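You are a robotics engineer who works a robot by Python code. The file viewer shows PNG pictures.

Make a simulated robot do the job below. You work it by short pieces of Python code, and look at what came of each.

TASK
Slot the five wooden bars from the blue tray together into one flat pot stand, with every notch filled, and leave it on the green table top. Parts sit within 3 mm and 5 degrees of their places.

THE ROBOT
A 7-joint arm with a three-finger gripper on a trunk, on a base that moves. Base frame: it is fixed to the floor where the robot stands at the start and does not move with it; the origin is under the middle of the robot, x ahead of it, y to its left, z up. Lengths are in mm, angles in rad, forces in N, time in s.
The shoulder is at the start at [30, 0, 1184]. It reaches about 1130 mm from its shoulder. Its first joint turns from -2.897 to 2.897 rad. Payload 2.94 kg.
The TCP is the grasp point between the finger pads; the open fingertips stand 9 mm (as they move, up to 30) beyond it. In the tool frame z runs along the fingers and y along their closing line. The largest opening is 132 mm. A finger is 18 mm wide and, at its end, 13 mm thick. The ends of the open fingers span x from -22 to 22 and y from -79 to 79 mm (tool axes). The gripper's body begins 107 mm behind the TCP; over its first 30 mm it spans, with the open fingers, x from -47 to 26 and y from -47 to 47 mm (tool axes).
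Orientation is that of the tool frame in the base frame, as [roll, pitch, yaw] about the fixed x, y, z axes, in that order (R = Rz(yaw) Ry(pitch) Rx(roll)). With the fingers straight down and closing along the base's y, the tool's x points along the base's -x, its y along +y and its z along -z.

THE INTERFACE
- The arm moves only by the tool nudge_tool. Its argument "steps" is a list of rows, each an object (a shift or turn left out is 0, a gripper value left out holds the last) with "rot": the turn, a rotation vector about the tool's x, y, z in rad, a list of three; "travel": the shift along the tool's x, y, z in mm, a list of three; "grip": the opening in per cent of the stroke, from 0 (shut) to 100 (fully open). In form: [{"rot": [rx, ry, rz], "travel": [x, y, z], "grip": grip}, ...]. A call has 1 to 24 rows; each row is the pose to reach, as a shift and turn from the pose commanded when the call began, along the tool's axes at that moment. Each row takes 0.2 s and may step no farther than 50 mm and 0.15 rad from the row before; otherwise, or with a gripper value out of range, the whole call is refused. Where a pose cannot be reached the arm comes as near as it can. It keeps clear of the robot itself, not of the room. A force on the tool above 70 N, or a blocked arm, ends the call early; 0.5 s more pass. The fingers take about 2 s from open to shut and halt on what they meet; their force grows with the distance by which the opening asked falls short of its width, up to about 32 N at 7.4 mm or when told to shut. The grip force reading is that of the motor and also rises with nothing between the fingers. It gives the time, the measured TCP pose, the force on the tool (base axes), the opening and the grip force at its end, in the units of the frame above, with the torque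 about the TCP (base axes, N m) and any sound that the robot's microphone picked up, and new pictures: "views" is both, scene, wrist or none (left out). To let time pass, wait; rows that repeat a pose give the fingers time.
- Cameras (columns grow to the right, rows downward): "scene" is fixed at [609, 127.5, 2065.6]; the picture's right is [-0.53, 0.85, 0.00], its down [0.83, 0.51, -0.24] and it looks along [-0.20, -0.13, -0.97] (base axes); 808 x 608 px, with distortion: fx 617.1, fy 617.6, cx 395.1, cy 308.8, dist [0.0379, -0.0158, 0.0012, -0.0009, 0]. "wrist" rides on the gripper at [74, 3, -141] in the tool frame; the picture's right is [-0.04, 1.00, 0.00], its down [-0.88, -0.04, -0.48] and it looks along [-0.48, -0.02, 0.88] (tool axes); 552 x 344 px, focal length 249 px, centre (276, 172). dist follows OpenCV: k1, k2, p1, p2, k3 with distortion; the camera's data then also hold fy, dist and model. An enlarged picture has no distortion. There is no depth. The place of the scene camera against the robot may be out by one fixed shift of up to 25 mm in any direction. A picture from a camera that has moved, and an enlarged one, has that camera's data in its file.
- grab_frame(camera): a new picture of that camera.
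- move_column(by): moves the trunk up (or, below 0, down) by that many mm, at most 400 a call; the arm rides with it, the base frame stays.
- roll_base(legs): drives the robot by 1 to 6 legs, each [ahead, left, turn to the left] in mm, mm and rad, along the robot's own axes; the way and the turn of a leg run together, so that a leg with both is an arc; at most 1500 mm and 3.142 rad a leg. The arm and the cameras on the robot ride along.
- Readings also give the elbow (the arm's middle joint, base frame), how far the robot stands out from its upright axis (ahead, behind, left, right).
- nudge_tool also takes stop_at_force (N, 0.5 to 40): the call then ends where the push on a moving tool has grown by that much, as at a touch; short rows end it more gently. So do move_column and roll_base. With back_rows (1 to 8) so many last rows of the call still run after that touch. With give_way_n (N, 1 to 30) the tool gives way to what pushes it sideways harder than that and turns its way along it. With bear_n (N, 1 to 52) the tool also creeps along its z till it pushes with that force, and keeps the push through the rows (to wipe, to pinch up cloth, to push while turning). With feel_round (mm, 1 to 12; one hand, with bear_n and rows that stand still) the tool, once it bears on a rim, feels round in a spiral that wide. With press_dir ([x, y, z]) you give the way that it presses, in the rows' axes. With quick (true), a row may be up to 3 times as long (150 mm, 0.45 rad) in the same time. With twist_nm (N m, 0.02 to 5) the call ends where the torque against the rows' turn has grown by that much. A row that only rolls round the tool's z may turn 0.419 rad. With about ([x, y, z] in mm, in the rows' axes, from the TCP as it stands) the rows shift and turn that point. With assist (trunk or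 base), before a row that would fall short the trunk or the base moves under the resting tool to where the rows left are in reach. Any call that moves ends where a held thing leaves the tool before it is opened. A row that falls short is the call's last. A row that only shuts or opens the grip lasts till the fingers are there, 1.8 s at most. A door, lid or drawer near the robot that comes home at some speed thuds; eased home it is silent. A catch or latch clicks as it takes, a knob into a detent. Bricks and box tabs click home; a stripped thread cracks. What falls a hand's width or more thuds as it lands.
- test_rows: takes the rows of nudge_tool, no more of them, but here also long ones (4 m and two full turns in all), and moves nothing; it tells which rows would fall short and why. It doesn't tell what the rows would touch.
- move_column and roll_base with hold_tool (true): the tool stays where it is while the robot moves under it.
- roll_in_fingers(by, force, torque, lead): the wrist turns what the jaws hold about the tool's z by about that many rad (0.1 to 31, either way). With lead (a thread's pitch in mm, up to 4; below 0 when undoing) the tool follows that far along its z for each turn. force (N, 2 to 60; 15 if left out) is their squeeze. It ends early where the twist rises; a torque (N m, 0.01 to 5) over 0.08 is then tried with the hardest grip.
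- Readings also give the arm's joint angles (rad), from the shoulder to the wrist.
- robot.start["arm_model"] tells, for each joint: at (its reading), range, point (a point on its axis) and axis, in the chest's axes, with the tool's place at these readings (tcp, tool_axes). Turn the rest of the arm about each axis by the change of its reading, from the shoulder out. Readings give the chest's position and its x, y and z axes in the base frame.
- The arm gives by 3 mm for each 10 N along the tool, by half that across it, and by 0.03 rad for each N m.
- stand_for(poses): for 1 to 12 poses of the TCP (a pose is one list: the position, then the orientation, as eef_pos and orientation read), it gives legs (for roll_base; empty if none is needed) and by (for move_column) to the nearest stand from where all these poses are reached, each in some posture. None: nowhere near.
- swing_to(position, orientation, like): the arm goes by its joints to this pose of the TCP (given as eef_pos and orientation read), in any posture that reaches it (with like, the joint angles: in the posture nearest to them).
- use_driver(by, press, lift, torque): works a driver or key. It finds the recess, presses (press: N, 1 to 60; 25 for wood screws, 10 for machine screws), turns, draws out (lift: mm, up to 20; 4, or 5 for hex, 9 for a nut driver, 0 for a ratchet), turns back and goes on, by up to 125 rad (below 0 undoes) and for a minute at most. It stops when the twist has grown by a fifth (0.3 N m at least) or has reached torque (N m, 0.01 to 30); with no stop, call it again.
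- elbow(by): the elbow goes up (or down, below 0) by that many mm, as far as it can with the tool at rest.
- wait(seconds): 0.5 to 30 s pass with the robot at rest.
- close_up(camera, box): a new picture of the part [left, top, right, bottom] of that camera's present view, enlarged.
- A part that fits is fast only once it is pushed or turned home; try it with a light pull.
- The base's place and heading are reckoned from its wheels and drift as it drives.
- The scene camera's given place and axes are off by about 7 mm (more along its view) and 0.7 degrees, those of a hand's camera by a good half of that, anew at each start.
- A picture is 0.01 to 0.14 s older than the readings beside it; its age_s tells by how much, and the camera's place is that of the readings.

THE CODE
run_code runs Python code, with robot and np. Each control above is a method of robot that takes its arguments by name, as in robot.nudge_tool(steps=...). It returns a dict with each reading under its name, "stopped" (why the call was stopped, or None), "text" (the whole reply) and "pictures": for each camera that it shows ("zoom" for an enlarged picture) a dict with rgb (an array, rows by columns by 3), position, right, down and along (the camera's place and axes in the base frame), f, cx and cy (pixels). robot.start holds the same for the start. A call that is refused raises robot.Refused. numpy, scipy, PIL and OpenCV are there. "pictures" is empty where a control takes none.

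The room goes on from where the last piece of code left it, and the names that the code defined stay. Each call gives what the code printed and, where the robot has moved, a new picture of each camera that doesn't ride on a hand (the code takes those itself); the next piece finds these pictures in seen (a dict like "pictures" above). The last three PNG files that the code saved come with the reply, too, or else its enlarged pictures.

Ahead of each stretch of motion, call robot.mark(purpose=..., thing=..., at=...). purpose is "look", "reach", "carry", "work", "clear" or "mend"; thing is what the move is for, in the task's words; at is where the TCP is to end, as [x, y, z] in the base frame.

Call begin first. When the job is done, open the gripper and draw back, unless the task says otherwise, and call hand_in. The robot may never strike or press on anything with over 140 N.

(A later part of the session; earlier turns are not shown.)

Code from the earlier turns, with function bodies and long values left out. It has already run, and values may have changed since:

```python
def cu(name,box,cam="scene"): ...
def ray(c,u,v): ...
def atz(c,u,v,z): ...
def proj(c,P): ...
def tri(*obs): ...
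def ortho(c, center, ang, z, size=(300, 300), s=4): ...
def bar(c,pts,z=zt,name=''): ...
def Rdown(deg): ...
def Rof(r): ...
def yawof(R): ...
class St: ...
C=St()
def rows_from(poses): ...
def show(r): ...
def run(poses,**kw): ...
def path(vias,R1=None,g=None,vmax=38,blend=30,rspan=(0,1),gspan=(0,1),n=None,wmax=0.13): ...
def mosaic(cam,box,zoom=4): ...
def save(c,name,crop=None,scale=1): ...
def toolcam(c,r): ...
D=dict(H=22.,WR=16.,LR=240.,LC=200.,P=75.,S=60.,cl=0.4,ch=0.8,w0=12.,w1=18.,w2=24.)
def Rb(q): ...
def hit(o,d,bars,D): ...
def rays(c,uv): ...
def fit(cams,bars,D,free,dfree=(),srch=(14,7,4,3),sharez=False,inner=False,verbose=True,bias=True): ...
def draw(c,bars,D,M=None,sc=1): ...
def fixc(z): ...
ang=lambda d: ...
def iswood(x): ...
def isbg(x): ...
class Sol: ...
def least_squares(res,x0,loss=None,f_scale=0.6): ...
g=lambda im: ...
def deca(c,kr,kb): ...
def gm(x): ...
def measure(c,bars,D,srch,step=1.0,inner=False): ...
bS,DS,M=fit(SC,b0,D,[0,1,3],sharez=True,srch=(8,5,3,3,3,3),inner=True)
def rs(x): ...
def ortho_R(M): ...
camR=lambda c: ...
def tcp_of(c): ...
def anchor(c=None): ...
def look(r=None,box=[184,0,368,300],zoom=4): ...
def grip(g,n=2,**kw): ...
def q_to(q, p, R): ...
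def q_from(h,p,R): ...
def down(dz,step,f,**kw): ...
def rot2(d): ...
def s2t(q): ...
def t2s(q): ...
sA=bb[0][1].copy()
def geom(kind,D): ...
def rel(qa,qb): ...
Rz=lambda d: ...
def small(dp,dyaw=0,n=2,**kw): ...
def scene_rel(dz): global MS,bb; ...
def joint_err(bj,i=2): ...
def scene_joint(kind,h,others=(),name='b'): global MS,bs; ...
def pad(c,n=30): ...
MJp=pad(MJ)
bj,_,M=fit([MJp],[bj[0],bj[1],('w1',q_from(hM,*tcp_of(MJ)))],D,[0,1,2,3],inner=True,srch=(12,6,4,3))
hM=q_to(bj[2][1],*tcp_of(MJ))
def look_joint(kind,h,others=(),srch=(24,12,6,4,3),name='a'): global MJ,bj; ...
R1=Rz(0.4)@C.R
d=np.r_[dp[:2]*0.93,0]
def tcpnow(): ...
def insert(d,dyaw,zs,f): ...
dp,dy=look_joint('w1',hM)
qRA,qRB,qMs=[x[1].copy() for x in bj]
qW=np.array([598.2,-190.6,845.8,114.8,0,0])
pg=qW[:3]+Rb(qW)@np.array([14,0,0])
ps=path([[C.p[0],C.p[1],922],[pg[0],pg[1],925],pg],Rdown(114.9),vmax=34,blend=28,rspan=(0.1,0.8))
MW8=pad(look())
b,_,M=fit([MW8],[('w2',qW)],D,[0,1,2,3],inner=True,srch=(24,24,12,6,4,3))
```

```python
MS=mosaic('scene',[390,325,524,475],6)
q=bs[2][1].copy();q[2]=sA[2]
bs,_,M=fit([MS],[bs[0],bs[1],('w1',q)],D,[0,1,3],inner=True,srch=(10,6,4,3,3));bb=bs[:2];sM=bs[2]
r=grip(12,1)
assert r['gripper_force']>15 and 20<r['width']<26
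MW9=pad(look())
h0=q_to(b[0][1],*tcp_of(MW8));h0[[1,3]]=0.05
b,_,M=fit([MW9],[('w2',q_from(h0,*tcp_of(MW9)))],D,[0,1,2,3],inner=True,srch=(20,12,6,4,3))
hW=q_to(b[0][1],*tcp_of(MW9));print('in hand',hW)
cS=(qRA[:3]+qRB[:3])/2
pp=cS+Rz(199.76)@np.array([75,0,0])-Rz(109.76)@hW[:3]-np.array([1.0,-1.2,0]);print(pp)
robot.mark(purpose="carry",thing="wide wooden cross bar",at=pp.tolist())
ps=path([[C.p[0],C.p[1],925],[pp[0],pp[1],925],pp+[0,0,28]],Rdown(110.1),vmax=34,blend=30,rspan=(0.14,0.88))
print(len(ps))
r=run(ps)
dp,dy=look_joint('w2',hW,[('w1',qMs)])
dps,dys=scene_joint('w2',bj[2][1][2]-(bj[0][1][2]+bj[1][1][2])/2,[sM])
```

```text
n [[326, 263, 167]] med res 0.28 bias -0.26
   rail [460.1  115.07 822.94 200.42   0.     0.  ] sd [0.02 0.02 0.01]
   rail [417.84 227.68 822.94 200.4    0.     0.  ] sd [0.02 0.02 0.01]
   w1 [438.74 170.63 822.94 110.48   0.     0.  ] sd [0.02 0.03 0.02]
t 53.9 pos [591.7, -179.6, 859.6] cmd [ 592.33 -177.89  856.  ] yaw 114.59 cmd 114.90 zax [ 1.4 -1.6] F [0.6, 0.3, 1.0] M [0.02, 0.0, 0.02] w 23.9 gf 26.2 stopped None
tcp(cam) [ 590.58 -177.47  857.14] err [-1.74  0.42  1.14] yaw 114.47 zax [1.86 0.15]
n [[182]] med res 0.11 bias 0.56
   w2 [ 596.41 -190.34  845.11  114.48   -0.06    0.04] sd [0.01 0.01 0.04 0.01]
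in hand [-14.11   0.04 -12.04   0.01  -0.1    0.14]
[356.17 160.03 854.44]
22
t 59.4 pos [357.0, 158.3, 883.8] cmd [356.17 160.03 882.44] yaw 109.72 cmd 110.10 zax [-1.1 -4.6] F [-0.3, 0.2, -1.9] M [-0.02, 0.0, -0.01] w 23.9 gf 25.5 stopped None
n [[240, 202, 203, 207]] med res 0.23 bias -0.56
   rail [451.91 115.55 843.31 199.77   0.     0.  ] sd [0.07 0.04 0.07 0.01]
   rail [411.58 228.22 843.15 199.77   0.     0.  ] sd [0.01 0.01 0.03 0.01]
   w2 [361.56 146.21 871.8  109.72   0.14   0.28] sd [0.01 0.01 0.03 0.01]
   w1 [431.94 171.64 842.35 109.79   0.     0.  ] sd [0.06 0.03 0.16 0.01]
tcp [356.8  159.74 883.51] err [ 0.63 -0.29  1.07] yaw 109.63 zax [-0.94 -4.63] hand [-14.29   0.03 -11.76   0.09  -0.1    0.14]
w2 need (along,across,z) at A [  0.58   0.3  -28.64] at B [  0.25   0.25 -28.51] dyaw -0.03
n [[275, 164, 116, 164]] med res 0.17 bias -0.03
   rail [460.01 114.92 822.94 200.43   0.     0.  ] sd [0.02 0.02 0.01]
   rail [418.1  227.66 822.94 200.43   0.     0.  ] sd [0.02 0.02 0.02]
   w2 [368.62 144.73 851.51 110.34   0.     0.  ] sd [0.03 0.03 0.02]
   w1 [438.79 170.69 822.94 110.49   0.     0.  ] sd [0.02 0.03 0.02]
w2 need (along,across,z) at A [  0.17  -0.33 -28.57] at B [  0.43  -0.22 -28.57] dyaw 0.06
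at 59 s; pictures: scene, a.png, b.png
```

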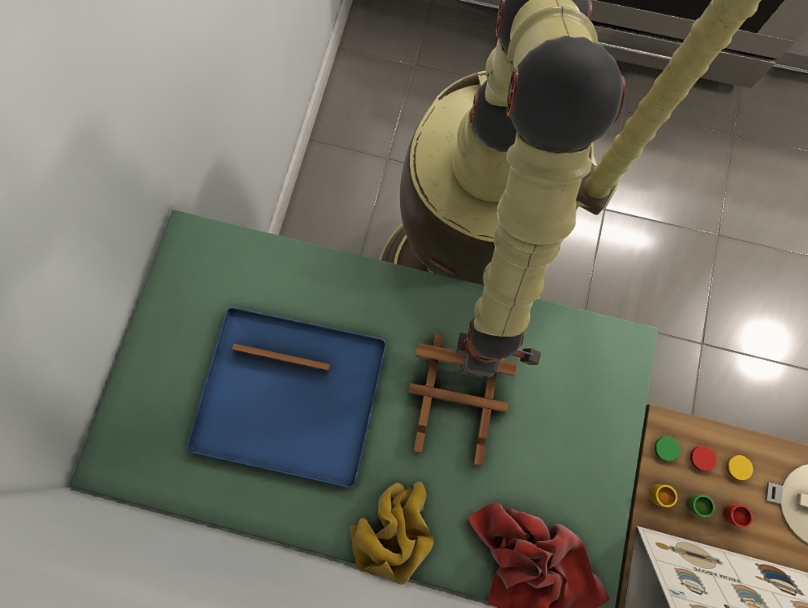

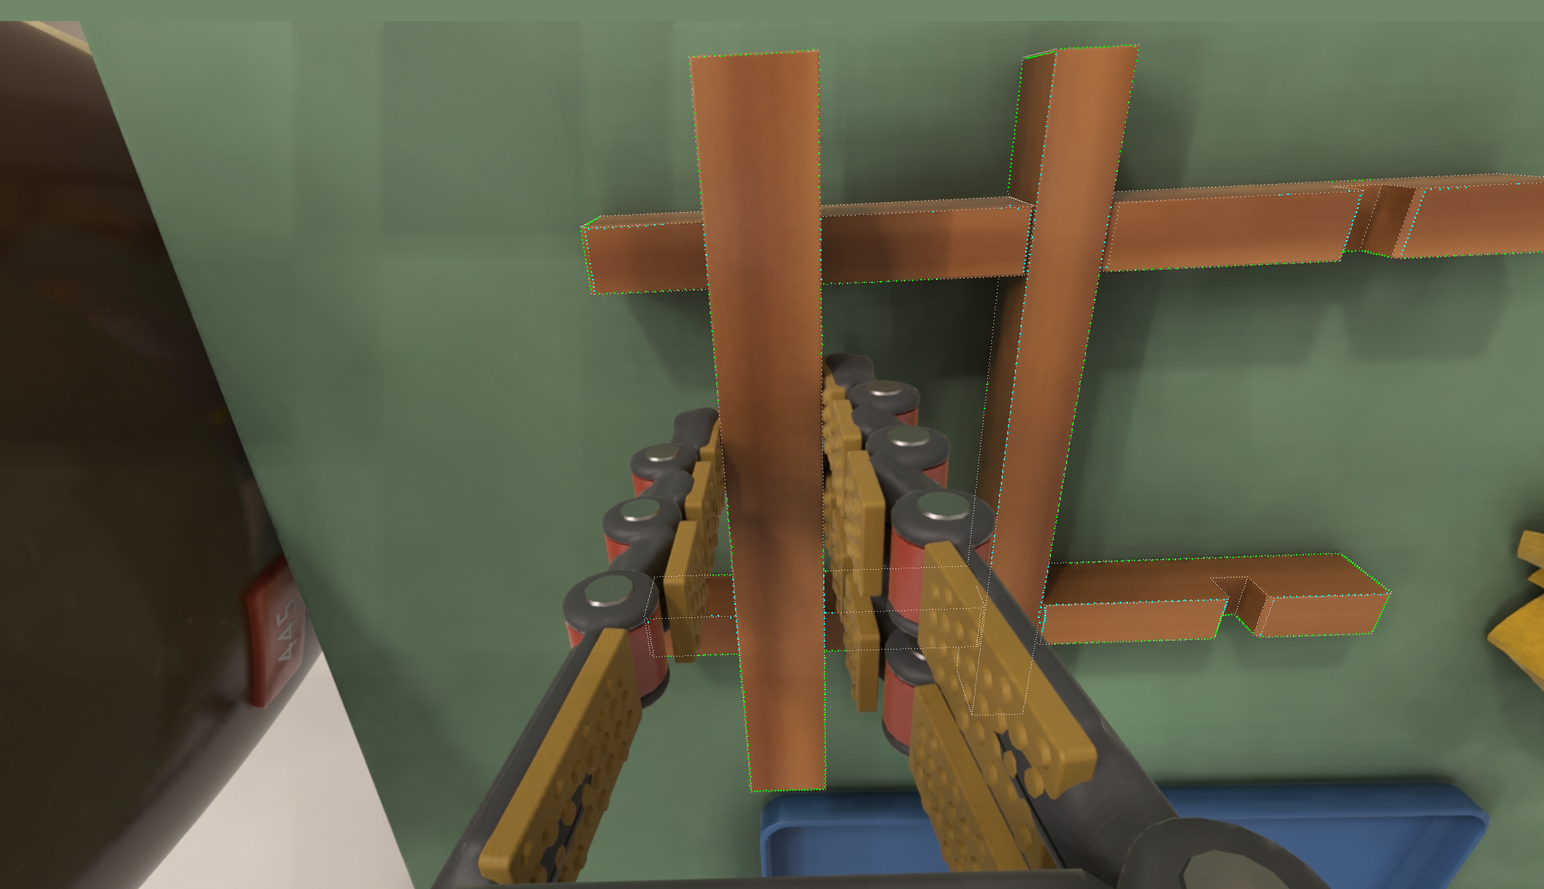

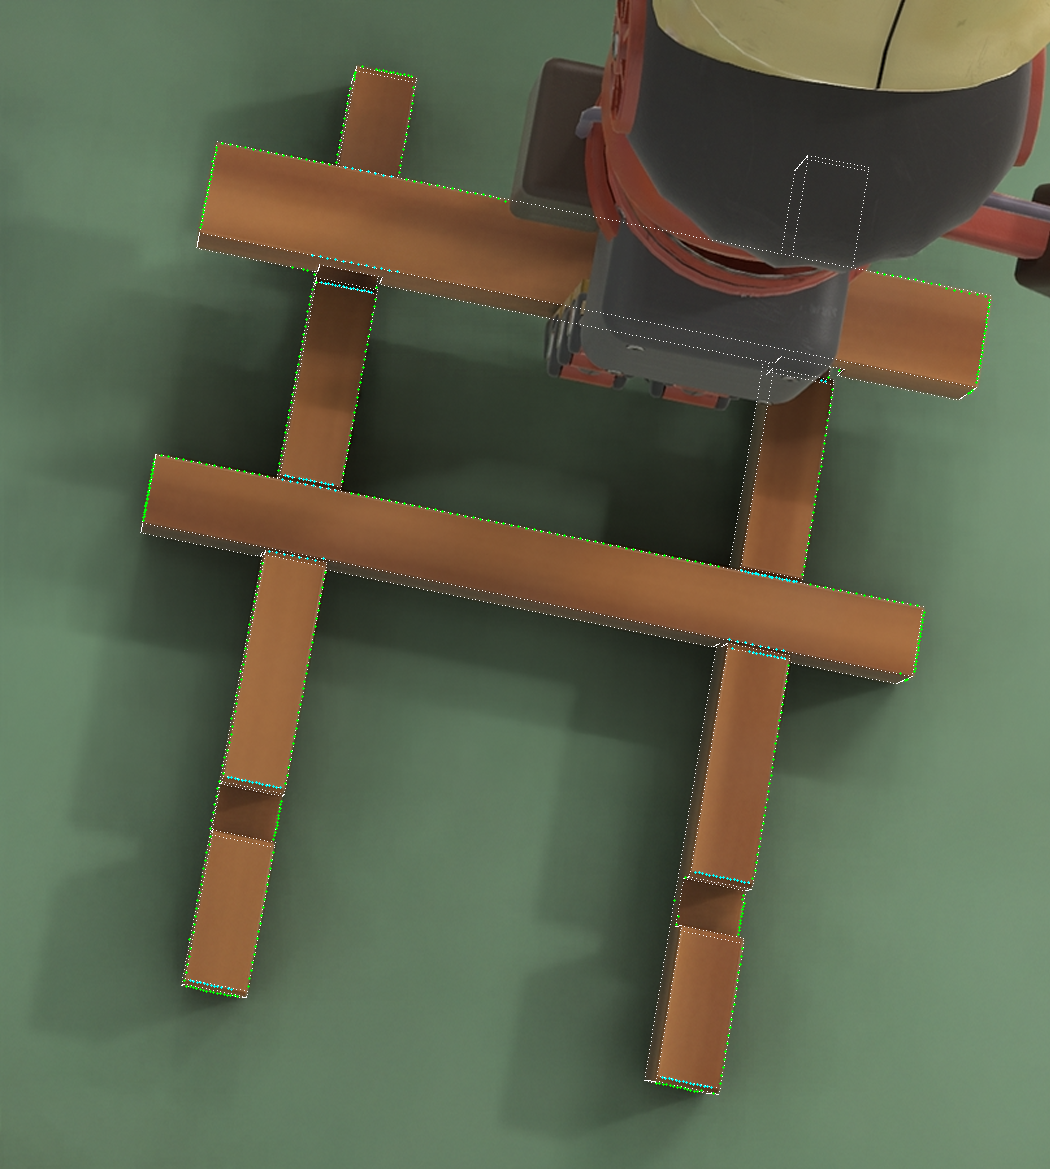

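```python
robot.mark(purpose="work",thing="wide wooden cross bar",at=[float(C.p[0]),float(C.p[1]),854.])
r=insert(Rz(109.7)@np.array([0.6,0,0]),0,[1.5,3.3,5.2,7.5,10.5,13.3,15.3,16.8,18.3,20,22.3,24.7,27,28.7,30,31,32,33],10)
dp,dy=look_joint('w2',hW,[('w1',qMs)])
```

```text
clock: 63.8
eef_pos: [356.9, 159.6, 855.0]
orientation: [-3.137, 0.004, 1.915]
ft_force: [0.6, 0.1, -1.6]
moment: [0.02, -0.01, 0.03]
width: 23.9
gripper_force: 26.0
joint angles: [-0.456, 0.079, 0.815, 1.997, -0.009, 0.253, 1.689]
elbow: [224.1, 94.1, 1514.5]
joints allow a turn about the tool's z of: [1.222, -4.712]
trunk travel left (down, up): [-248.0, 292.0]
robot x, y, heading: [-0.5, 1.5, -0.001]
stands out: [419.0, 270.0, 278.0, 270.0]
chest position: [3.7, 2.3, 1182.7]
chest axes: [[1.0, 0.0, -0.0033], [0.0, 1.0, -0.0022], [0.0033, 0.0022, 1.0]]
stopped in row 18: the force on the tool changed by as much as was asked; the commanded pose now lies on the row's line, as far along as the tool got
t 63.8 pos [356.9, 159.6, 855.0] cmd [356.9 159.6 855. ] yaw 109.72 cmd 110.10 zax [-3.  -5.3] F [0.6, 0.1, -1.6] M [0.02, -0.01, 0.03] w 23.9 gf 26.0 stopped stopped in row 18: the force on the tool changed by as much as was asked; the commanded pose now lies on the row's line, as far along as the tool got
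n [[266, 209, 184, 236]] med res 0.26 bias -0.01
   rail [454.37 115.39 840.87 199.72   0.     0.  ] sd [0.03 0.03 0.03 0.01]
   rail [412.3  228.95 842.25 199.7    0.     0.  ] sd [0.01 0.01 0.02 0.01]
   w2 [361.82 147.37 842.08 109.72   0.05   0.28] sd [0.01 0.01 0.04 0.01]
   w1 [433.05 172.15 840.7  109.75   0.     0.  ] sd [0.04 0.03 0.11 0.01]
tcp [357.16 160.68 853.9 ] err [1.2  0.09 0.5 ] yaw 109.74 zax [-1.49 -3.26] hand [-14.07   0.08 -11.85  -0.02  -0.1    0.14]
w2 need (along,across,z) at A [-1.33 -1.32 -1.26] at B [-0.21 -0.05  0.22] dyaw 0.61
at 64 s; pictures: scene, a.png
```

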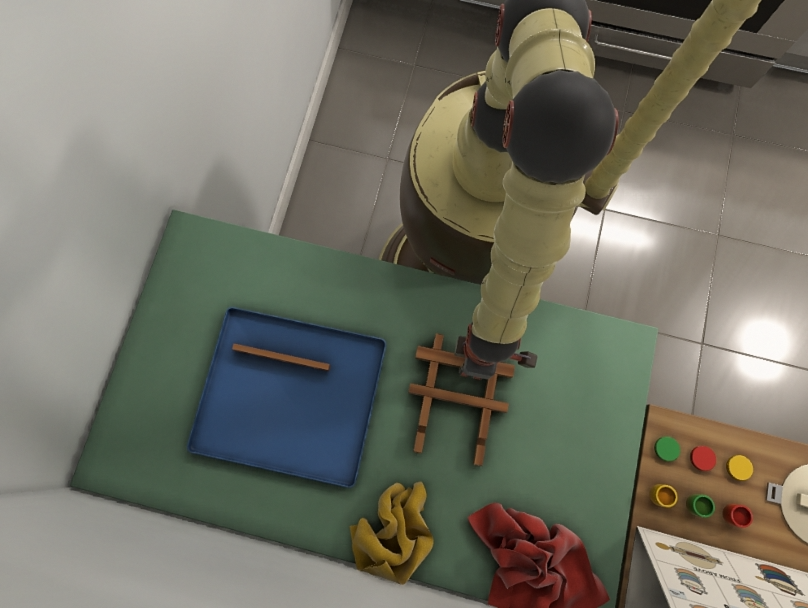

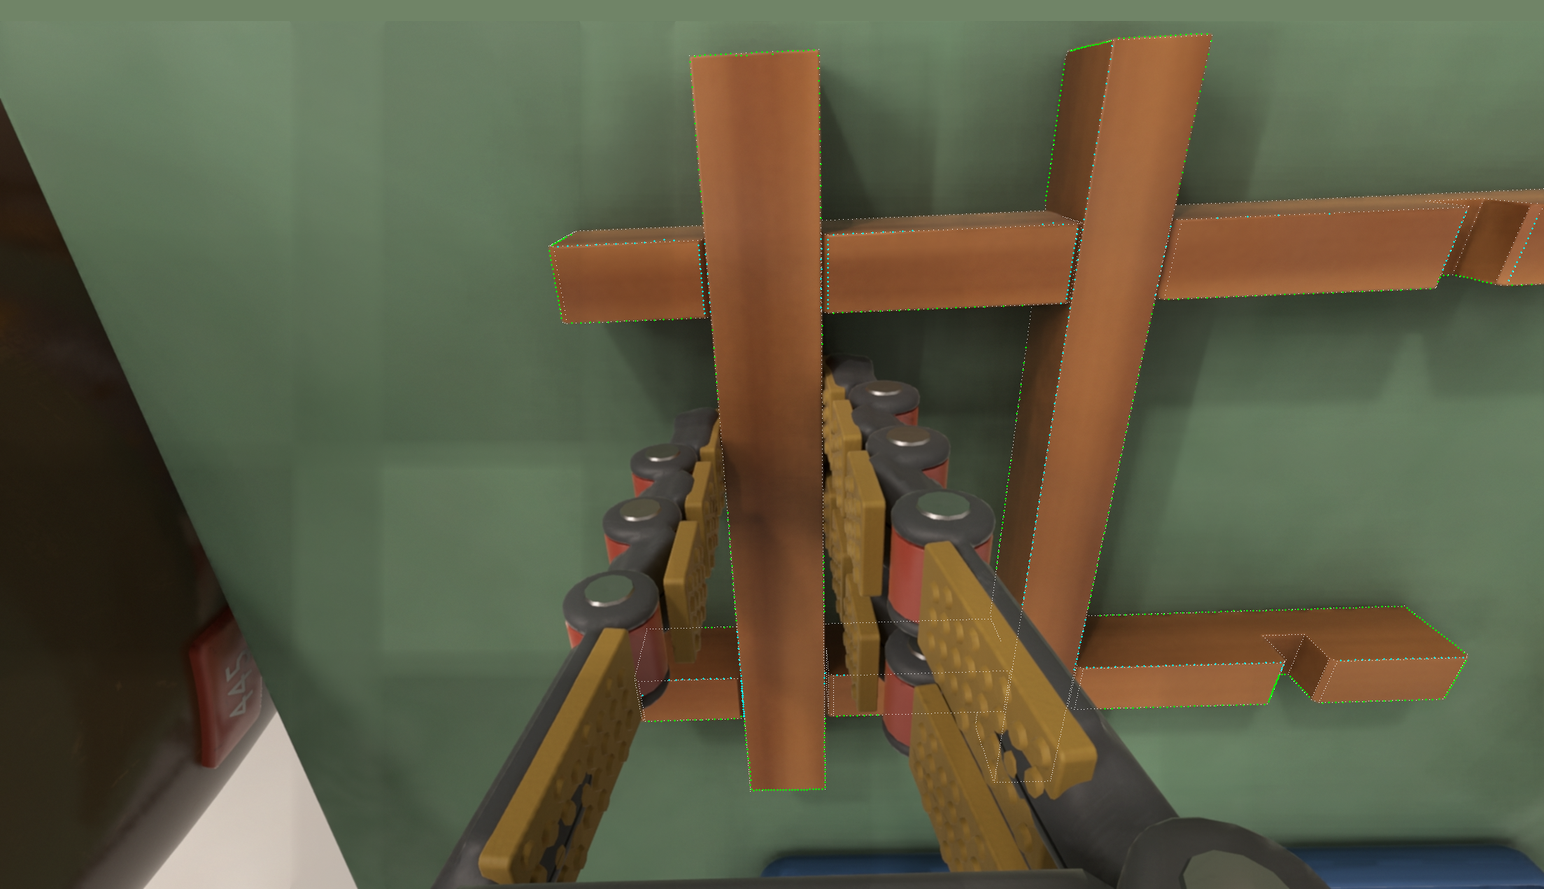

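```python
qWs=bj[2][1].copy();qWs[4:]=0;qWs[2]=842.4
MT=mosaic('scene',[215,310,349,411],6)
bt,_,M=fit([MT],[bS[2]],D,[0,1,3],inner=True,srch=(12,6,4,3,3));qT=s2t(bt[0][1]);print(qT)
robot.mark(purpose="clear",thing="wide wooden cross bar",at=[float(C.p[0]),float(C.p[1]),900.])
r=grip(26,1)
pg=qT[:3]+Rb(qT)@np.array([14,0,0])+[1.5,0.5,0];pg[2]=855.5
robot.mark(purpose="reach",thing="thin wooden cross bar",at=pg.tolist())
ps=path([[C.p[0],C.p[1],922],[pg[0],pg[1],922],pg],Rdown(109.1),g=20,gspan=(0.35,1),vmax=34,blend=28,rspan=(0.1,0.8))
print(len(ps))
r=run(ps)
MW8=pad(look())
b,_,M=fit([MW8],[('w0',qT)],D,[0,1,2,3],inner=True,srch=(24,24,12,6,4,3))
print('in hand',q_to(b[0][1],*tcp_of(MW8)))
save(draw(MW8,b,D,M[0]),'a')
MS=mosaic('scene',[390,325,524,475],6)
q=bs[2][1].copy();q[2]=sA[2]
bs,_,M=fit([MS],[bs[0],bs[1],sM,('w2',q)],D,[0,1,3],inner=True,srch=(10,6,4,3,3));bb=bs[:2];sM=bs[2];sW=bs[3]
joint_err(bs,2);joint_err(bs,3);save(MS,'b')
```

```text
n [[164]] med res 0.09 bias -2.12
   w0 [ 556.82 -177.2   825.86  109.38    0.      0.  ] sd [0.02 0.05 0.01]
[ 546.27 -176.82  845.6   108.77    0.      0.  ]
t 64.5 pos [357.1, 159.3, 855.1] cmd [355.97 160.59 853.4 ] yaw 109.72 cmd 110.10 zax [-0.1 -4.3] F [0.1, -1.2, -0.8] M [-0.02, 0.01, -0.02] w 34.3 gf 0.0 stopped None
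22
t 69.8 pos [541.7, -165.5, 859.0] cmd [ 543.26 -163.06  855.5 ] yaw 109.09 cmd 109.10 zax [0.9 2.4] F [0.7, 0.4, 0.1] M [-0.01, 0.0, 0.01] w 26.5 gf 0.1 stopped None
tcp(cam) [ 541.09 -164.53  858.86] err [-2.17 -1.47  3.36] yaw 109.06 zax [2.55 1.37]
n [[223]] med res 0.11 bias 0.49
   w0 [ 545.97 -176.6   846.56  108.71    0.      0.  ] sd [0.01 0.02 0.04 0.01]
in hand [-13.01  -0.64 -12.29  -0.35   0.03   0.16]
n [[288, 211, 168, 179]] med res 0.20 bias -0.09
   rail [460.16 115.42 822.94 200.22   0.     0.  ] sd [0.02 0.02 0.01]
   rail [418.38 228.19 822.94 200.21   0.     0.  ] sd [0.02 0.02 0.01]
   w1 [439.   171.21 822.94 110.35   0.     0.  ] sd [0.02 0.03 0.02]
   w2 [368.97 145.41 822.94 110.35   0.     0.  ] sd [0.02 0.02 0.02]
w1 need (along,across,z) at A [ 0.34 -0.44  0.  ] at B [ 0.59 -0.48  0.  ] dyaw -0.02
w2 need (along,across,z) at A [ 0.35 -0.08  0.  ] at B [ 0.6  -0.11  0.  ] dyaw -0.02
at 70 s; pictures: scene, a.png, b.png
```

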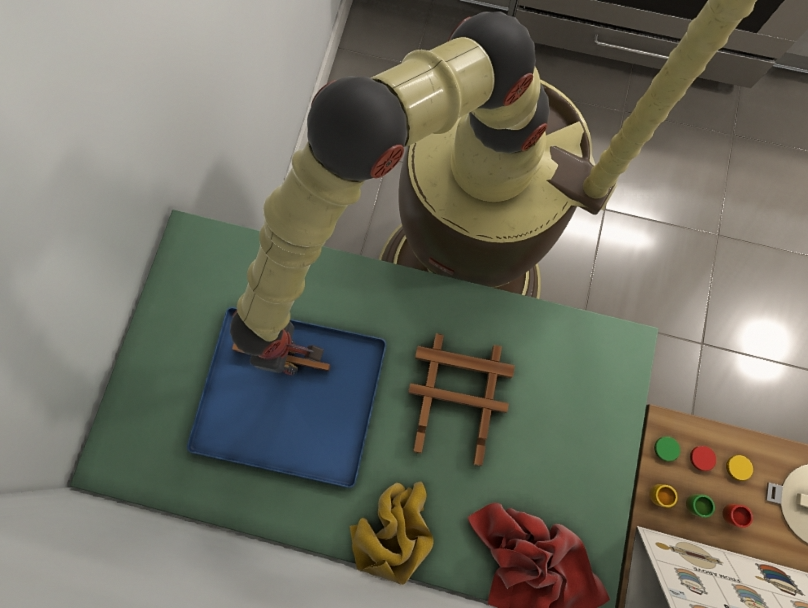

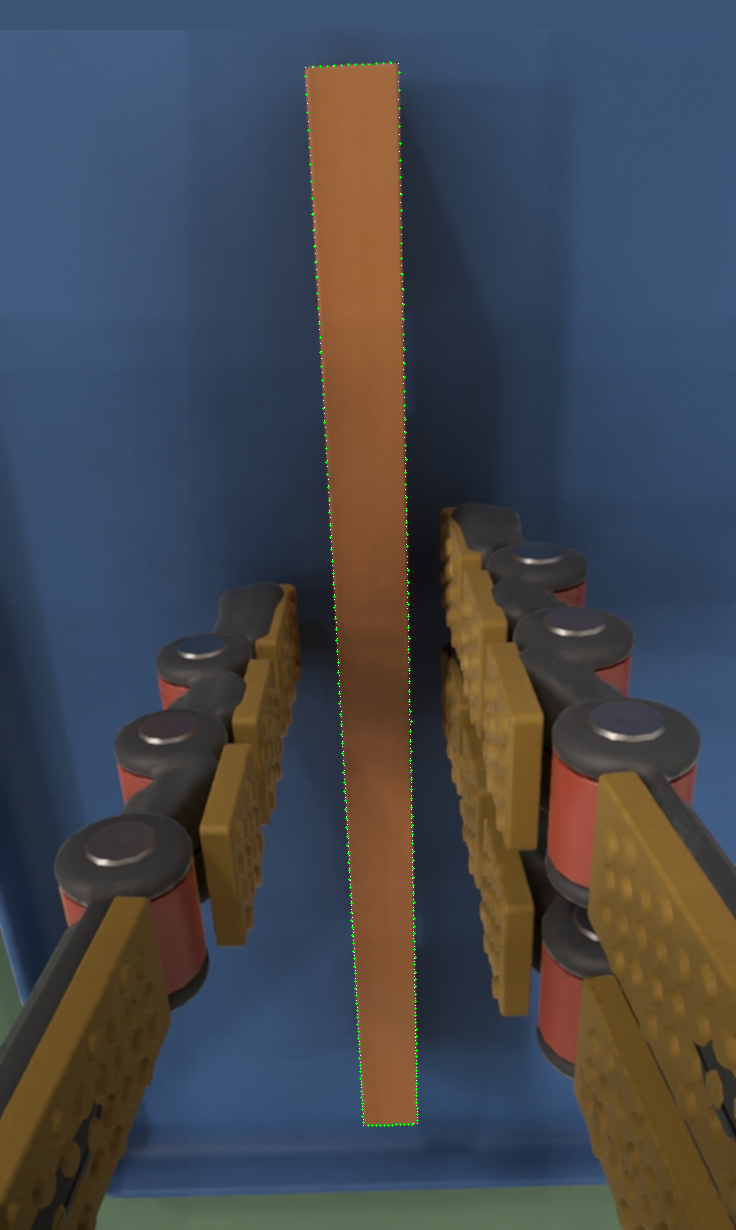

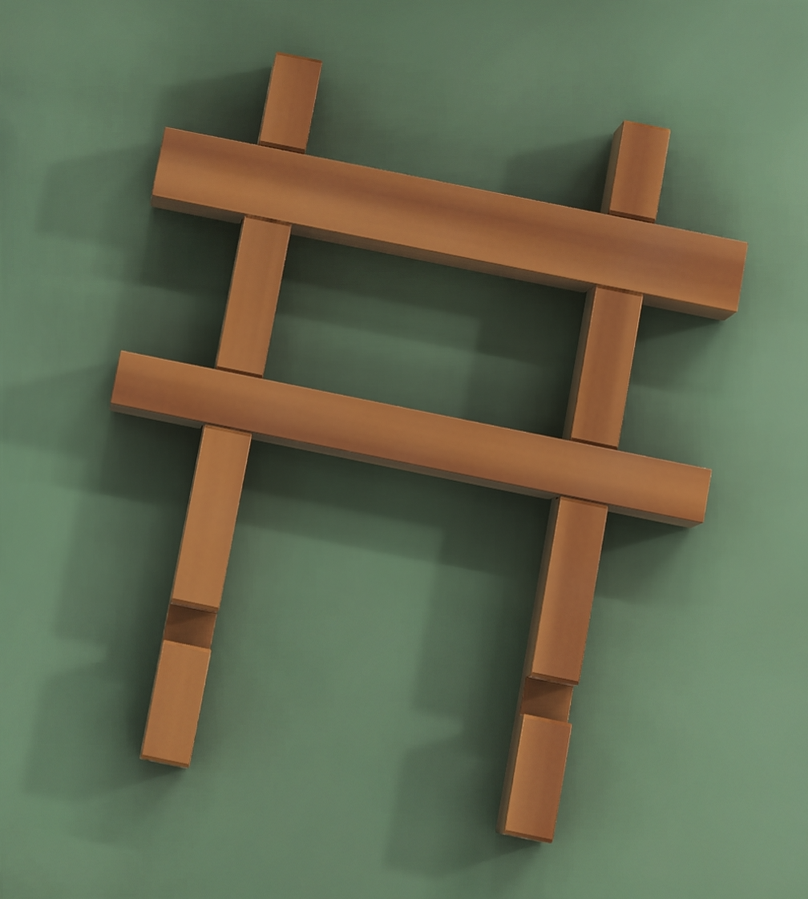

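```python
r=grip(3,1)
assert r['gripper_force']>15 and 9<r['width']<14
MW9=pad(look())
h0=q_to(b[0][1],*tcp_of(MW8));h0[[1,3]]=0.05
b,_,M=fit([MW9],[('w0',q_from(h0,*tcp_of(MW9)))],D,[0,1,2,3],inner=True,srch=(20,12,6,4,3))
hT=q_to(b[0][1],*tcp_of(MW9));print('in hand',hT)
qRA=np.array([452.6,115.3,842.4,199.6,0,0]);qRB=np.array([412.3,228.3,842.4,199.6,0,0])
cS=(qRA[:3]+qRB[:3])/2;qMs=np.r_[cS,109.7,0,0];qWs=np.r_[cS+Rz(199.6)@np.array([75,0,0]),109.7,0,0]
pp=cS+Rz(199.6)@np.array([-75,0,0])-Rz(109.7)@hT[:3]-np.array([0.6,-0.7,0]);print(pp)
robot.mark(purpose="carry",thing="thin wooden cross bar",at=pp.tolist())
ps=path([[C.p[0],C.p[1],925],[pp[0],pp[1],925],pp+[0,0,27.5]],Rdown(110.05),vmax=34,blend=30,rspan=(0.14,0.88))
print(len(ps))
r=run(ps)
dp,dy=look_joint('w0',hT,[('w1',qMs),('w2',qWs)])
dps,dys=scene_joint('w0',bj[2][1][2]-bj[1][1][2],[sM,sW])
```

```text
t 71.0 pos [541.7, -165.0, 858.8] cmd [ 543.26 -163.06  855.5 ] yaw 108.92 cmd 109.10 zax [0.6 0.2] F [-0.1, 0.3, 0.1] M [-0.04, 0.01, -0.01] w 12.1 gf 21.4 stopped None
tcp(cam) [ 542.59 -163.62  858.21] err [-0.67 -0.55  2.71] yaw 108.79 zax [0.71 2.87]
n [[184]] med res 0.09 bias 0.45
   w0 [ 546.71 -176.45  846.31  108.71   -0.11    0.07] sd [0.01 0.02 0.05 0.01]
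in hand [-13.51   0.26 -11.87  -0.08   0.03   0.16]
[498.19 210.46 854.27]
21
t 76.3 pos [501.6, 207.6, 882.6] cmd [498.19 210.46 881.77] yaw 109.78 cmd 110.05 zax [-0.5 -3.4] F [-1.0, -0.2, 0.0] M [-0.02, 0.01, -0.01] w 12.1 gf 20.9 stopped None
n [[215, 227, 180, 276, 353]] med res 0.25 bias -0.43
   rail [452.47 116.55 840.92 199.73   0.     0.  ] sd [0.02 0.05 0.04 0.02]
   rail [412.14 229.35 840.87 199.6    0.     0.  ] sd [0.01 0.01 0.02 0.01]
   w0 [504.83 196.51 868.72 109.75   0.23   0.17] sd [0.01 0.02 0.04 0.01]
   w1 [431.98 172.44 840.64 109.65   0.     0.  ] sd [0.04 0.02 0.09 0.01]
   w2 [361.75 147.43 840.66 109.67   0.     0.  ] sd [0.03 0.02 0.04 0.01]
tcp [500.55 209.27 880.26] err [ 2.36 -1.19 -1.51] yaw 109.77 zax [ 1.05 -3.35] hand [-13.42   0.28 -11.59  -0.01   0.03   0.16]
w0 need (along,across,z) at A [  2.42   1.31 -28.04] at B [  2.04   1.14 -27.61] dyaw -0.08
n [[276, 20, 95, 91, 101]] med res 0.15 bias -0.11
   rail [460.11 115.36 822.94 200.19   0.     0.  ] sd [0.02 0.02 0.01]
   rail [418.56 228.19 822.94 200.2    0.     0.  ] sd [0.58 1.42 0.78]
   w0 [511.89 196.08 850.79 110.19   0.     0.  ] sd [0.09 0.05 0.08]
   w1 [439.01 171.14 822.94 110.36   0.     0.  ] sd [0.04 0.04 0.05]
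   w2 [368.98 145.37 822.94 110.33   0.     0.  ] sd [0.04 0.03 0.04]
w0 need (along,across,z) at A [  2.11   1.47 -27.85] at B [  2.36   1.52 -27.85] dyaw 0.03
at 76 s; pictures: scene, a.png, b.png
```

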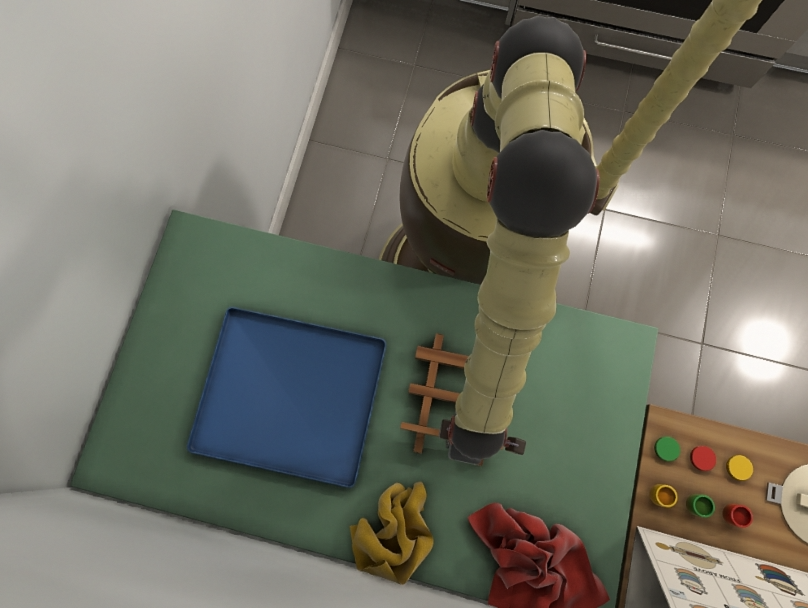

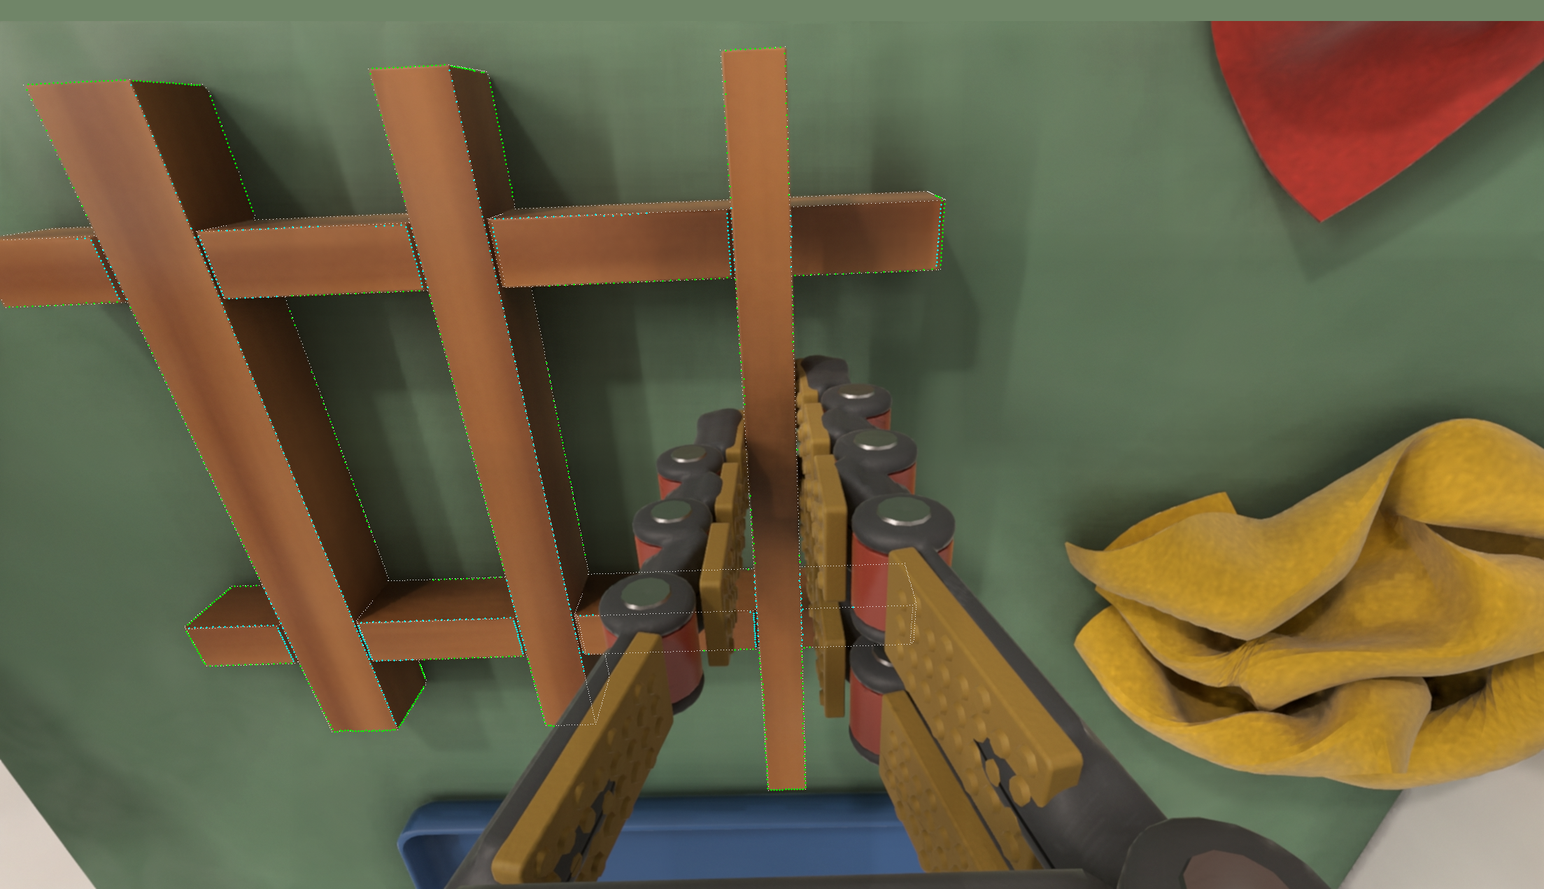

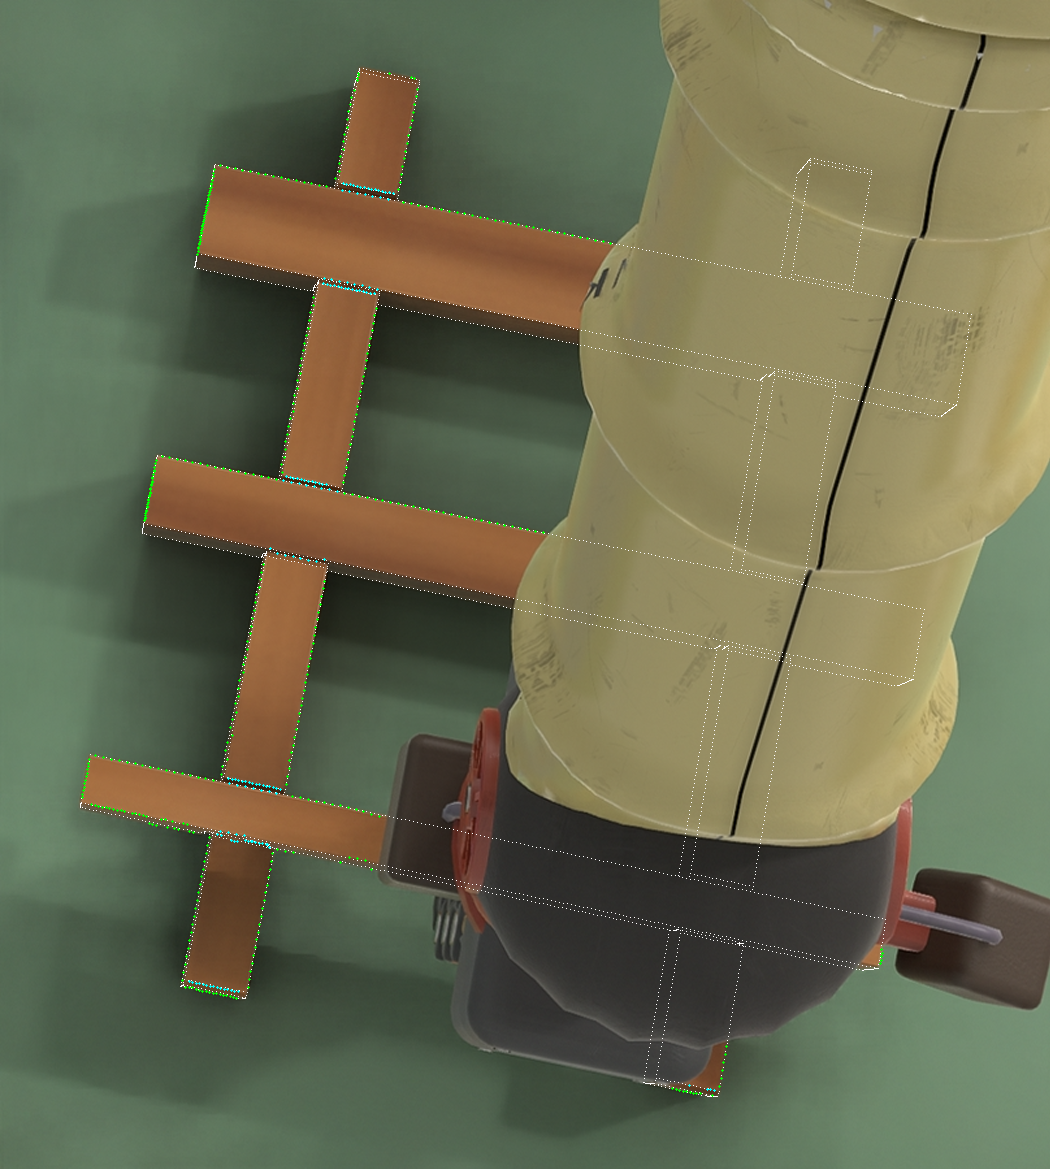

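```python
r=insert(Rz(109.7)@np.array([2.3,1.35,0]),0,[0.3,1.5,3.5,6,9.5,12.5],5)
dp,dy=look_joint('w0',hT,[('w1',qMs),('w2',qWs)])
```

```text
t 77.9 pos [496.8, 210.0, 870.1] cmd [496.15 212.17 869.27] yaw 109.89 cmd 110.05 zax [-0.8 -2.4] F [0.5, 0.0, -0.1] M [-0.01, 0.03, 0.03] w 12.1 gf 21.3 stopped None
n [[236, 244, 172, 270, 348]] med res 0.28 bias -0.35
   rail [452.47 115.32 843.27 199.71   0.     0.  ] sd [0.02 0.04 0.04 0.02]
   rail [412.66 228.98 843.39 199.94   0.     0.  ] sd [0.01 0.01 0.02 0.01]
   w0 [501.88 197.89 859.29 109.79   0.27   0.2 ] sd [0.01 0.01 0.04 0.01]
   w1 [432.48 172.07 842.79 109.46   0.     0.  ] sd [0.06 0.02 0.13 0.01]
   w2 [362.04 146.55 843.12 109.43   0.     0.  ] sd [0.03 0.02 0.03 0.01]
tcp [497.61 210.69 870.81] err [ 1.47 -1.48  1.55] yaw 109.85 zax [ 0.79 -4.19] hand [-13.43   0.32 -11.59  -0.06   0.03   0.16]
w0 need (along,across,z) at A [ -1.07  -0.55 -16.3 ] at B [ -0.35  -1.58 -15.61] dyaw -0.49
at 78 s; pictures: scene, a.png
```

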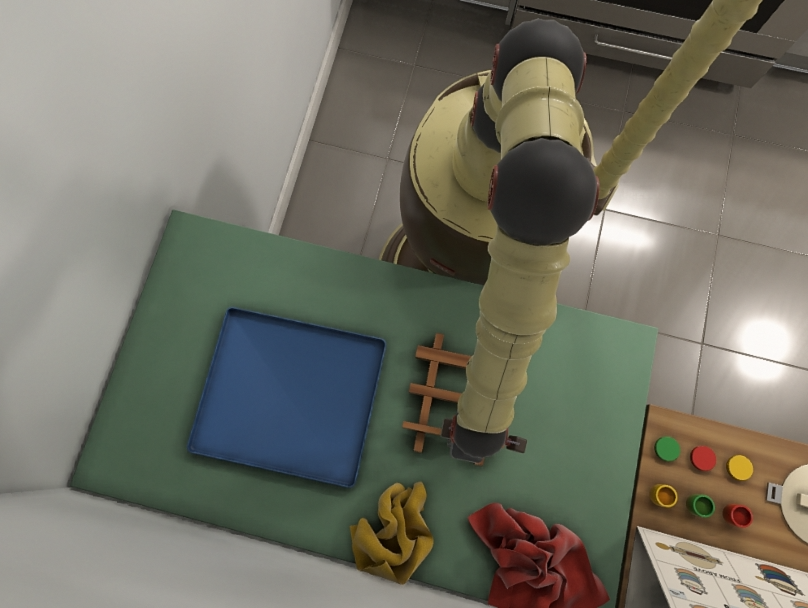

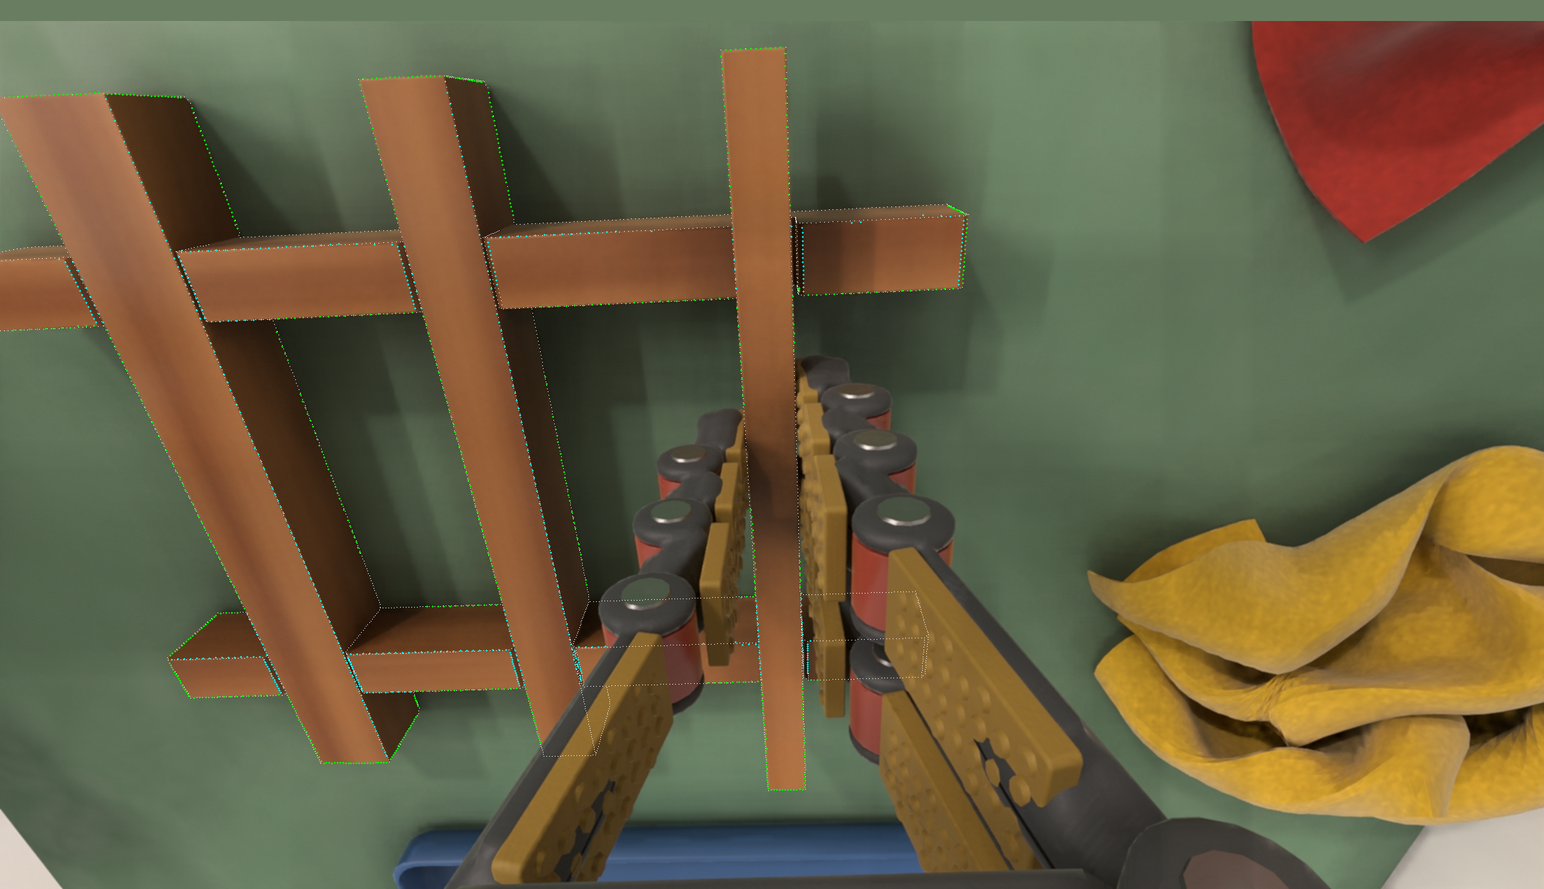

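```python
dps,dys=scene_joint('w0',bj[2][1][2]-bj[1][1][2],[sM,sW])
robot.mark(purpose="work",thing="thin wooden cross bar",at=[float(C.p[0]+1),float(C.p[1]),854.])
r=insert(Rz(109.7)@np.array([-0.45,-0.95,0]),-0.35,[0.3,1.0,2.0],6)
dp,dy=look_joint('w0',hT,[('w1',qMs),('w2',qWs)])
```

```text
n [[286, 37, 102, 90, 84]] med res 0.20 bias -0.25
   rail [458.94 114.98 822.94 200.16   0.     0.  ] sd [0.02 0.02 0.01]
   rail [417.73 229.   822.94 200.25   0.     0.  ] sd [0.3  0.78 0.43]
   w0 [508.17 198.19 838.83 109.2    0.     0.  ] sd [0.09 0.06 0.08]
   w1 [438.4  171.42 822.94 110.15   0.     0.  ] sd [0.04 0.04 0.04]
   w2 [368.08 145.11 822.94 110.08   0.     0.  ] sd [0.04 0.04 0.04]
w0 need (along,across,z) at A [ -1.14  -1.14 -15.89] at B [  0.21   0.29 -15.89] dyaw 0.68
t 78.9 pos [497.2, 209.4, 868.8] cmd [497.19 212.07 867.27] yaw 109.26 cmd 109.70 zax [-1.7 -5.9] F [-0.1, 0.1, 0.2] M [0.01, 0.03, 0.0] w 12.1 gf 20.8 stopped None
n [[212, 247, 176, 278, 343]] med res 0.26 bias -0.28
   rail [451.48 116.18 841.33 199.6    0.     0.  ] sd [0.03 0.05 0.05 0.02]
   rail [411.8  229.87 841.66 199.83   0.     0.  ] sd [0.01 0.01 0.02 0.01]
   w0 [501.78 198.61 855.53 109.18   0.18   0.25] sd [0.01 0.02 0.04 0.01]
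   w1 [431.14 172.82 840.93 109.31   0.     0.  ] sd [0.06 0.02 0.12 0.01]
   w2 [360.45 147.31 841.06 109.39   0.     0.  ] sd [0.03 0.02 0.03 0.01]
tcp [497.64 211.42 867.1 ] err [ 0.44 -0.65 -0.17] yaw 109.22 zax [-0.64 -2.97] hand [-13.43   0.29 -11.61  -0.04   0.03   0.16]
w0 need (along,across,z) at A [ -0.78  -0.4  -14.38] at B [ -0.06  -0.28 -13.69] dyaw 0.06
at 79 s; pictures: scene, b.png, a.png
```

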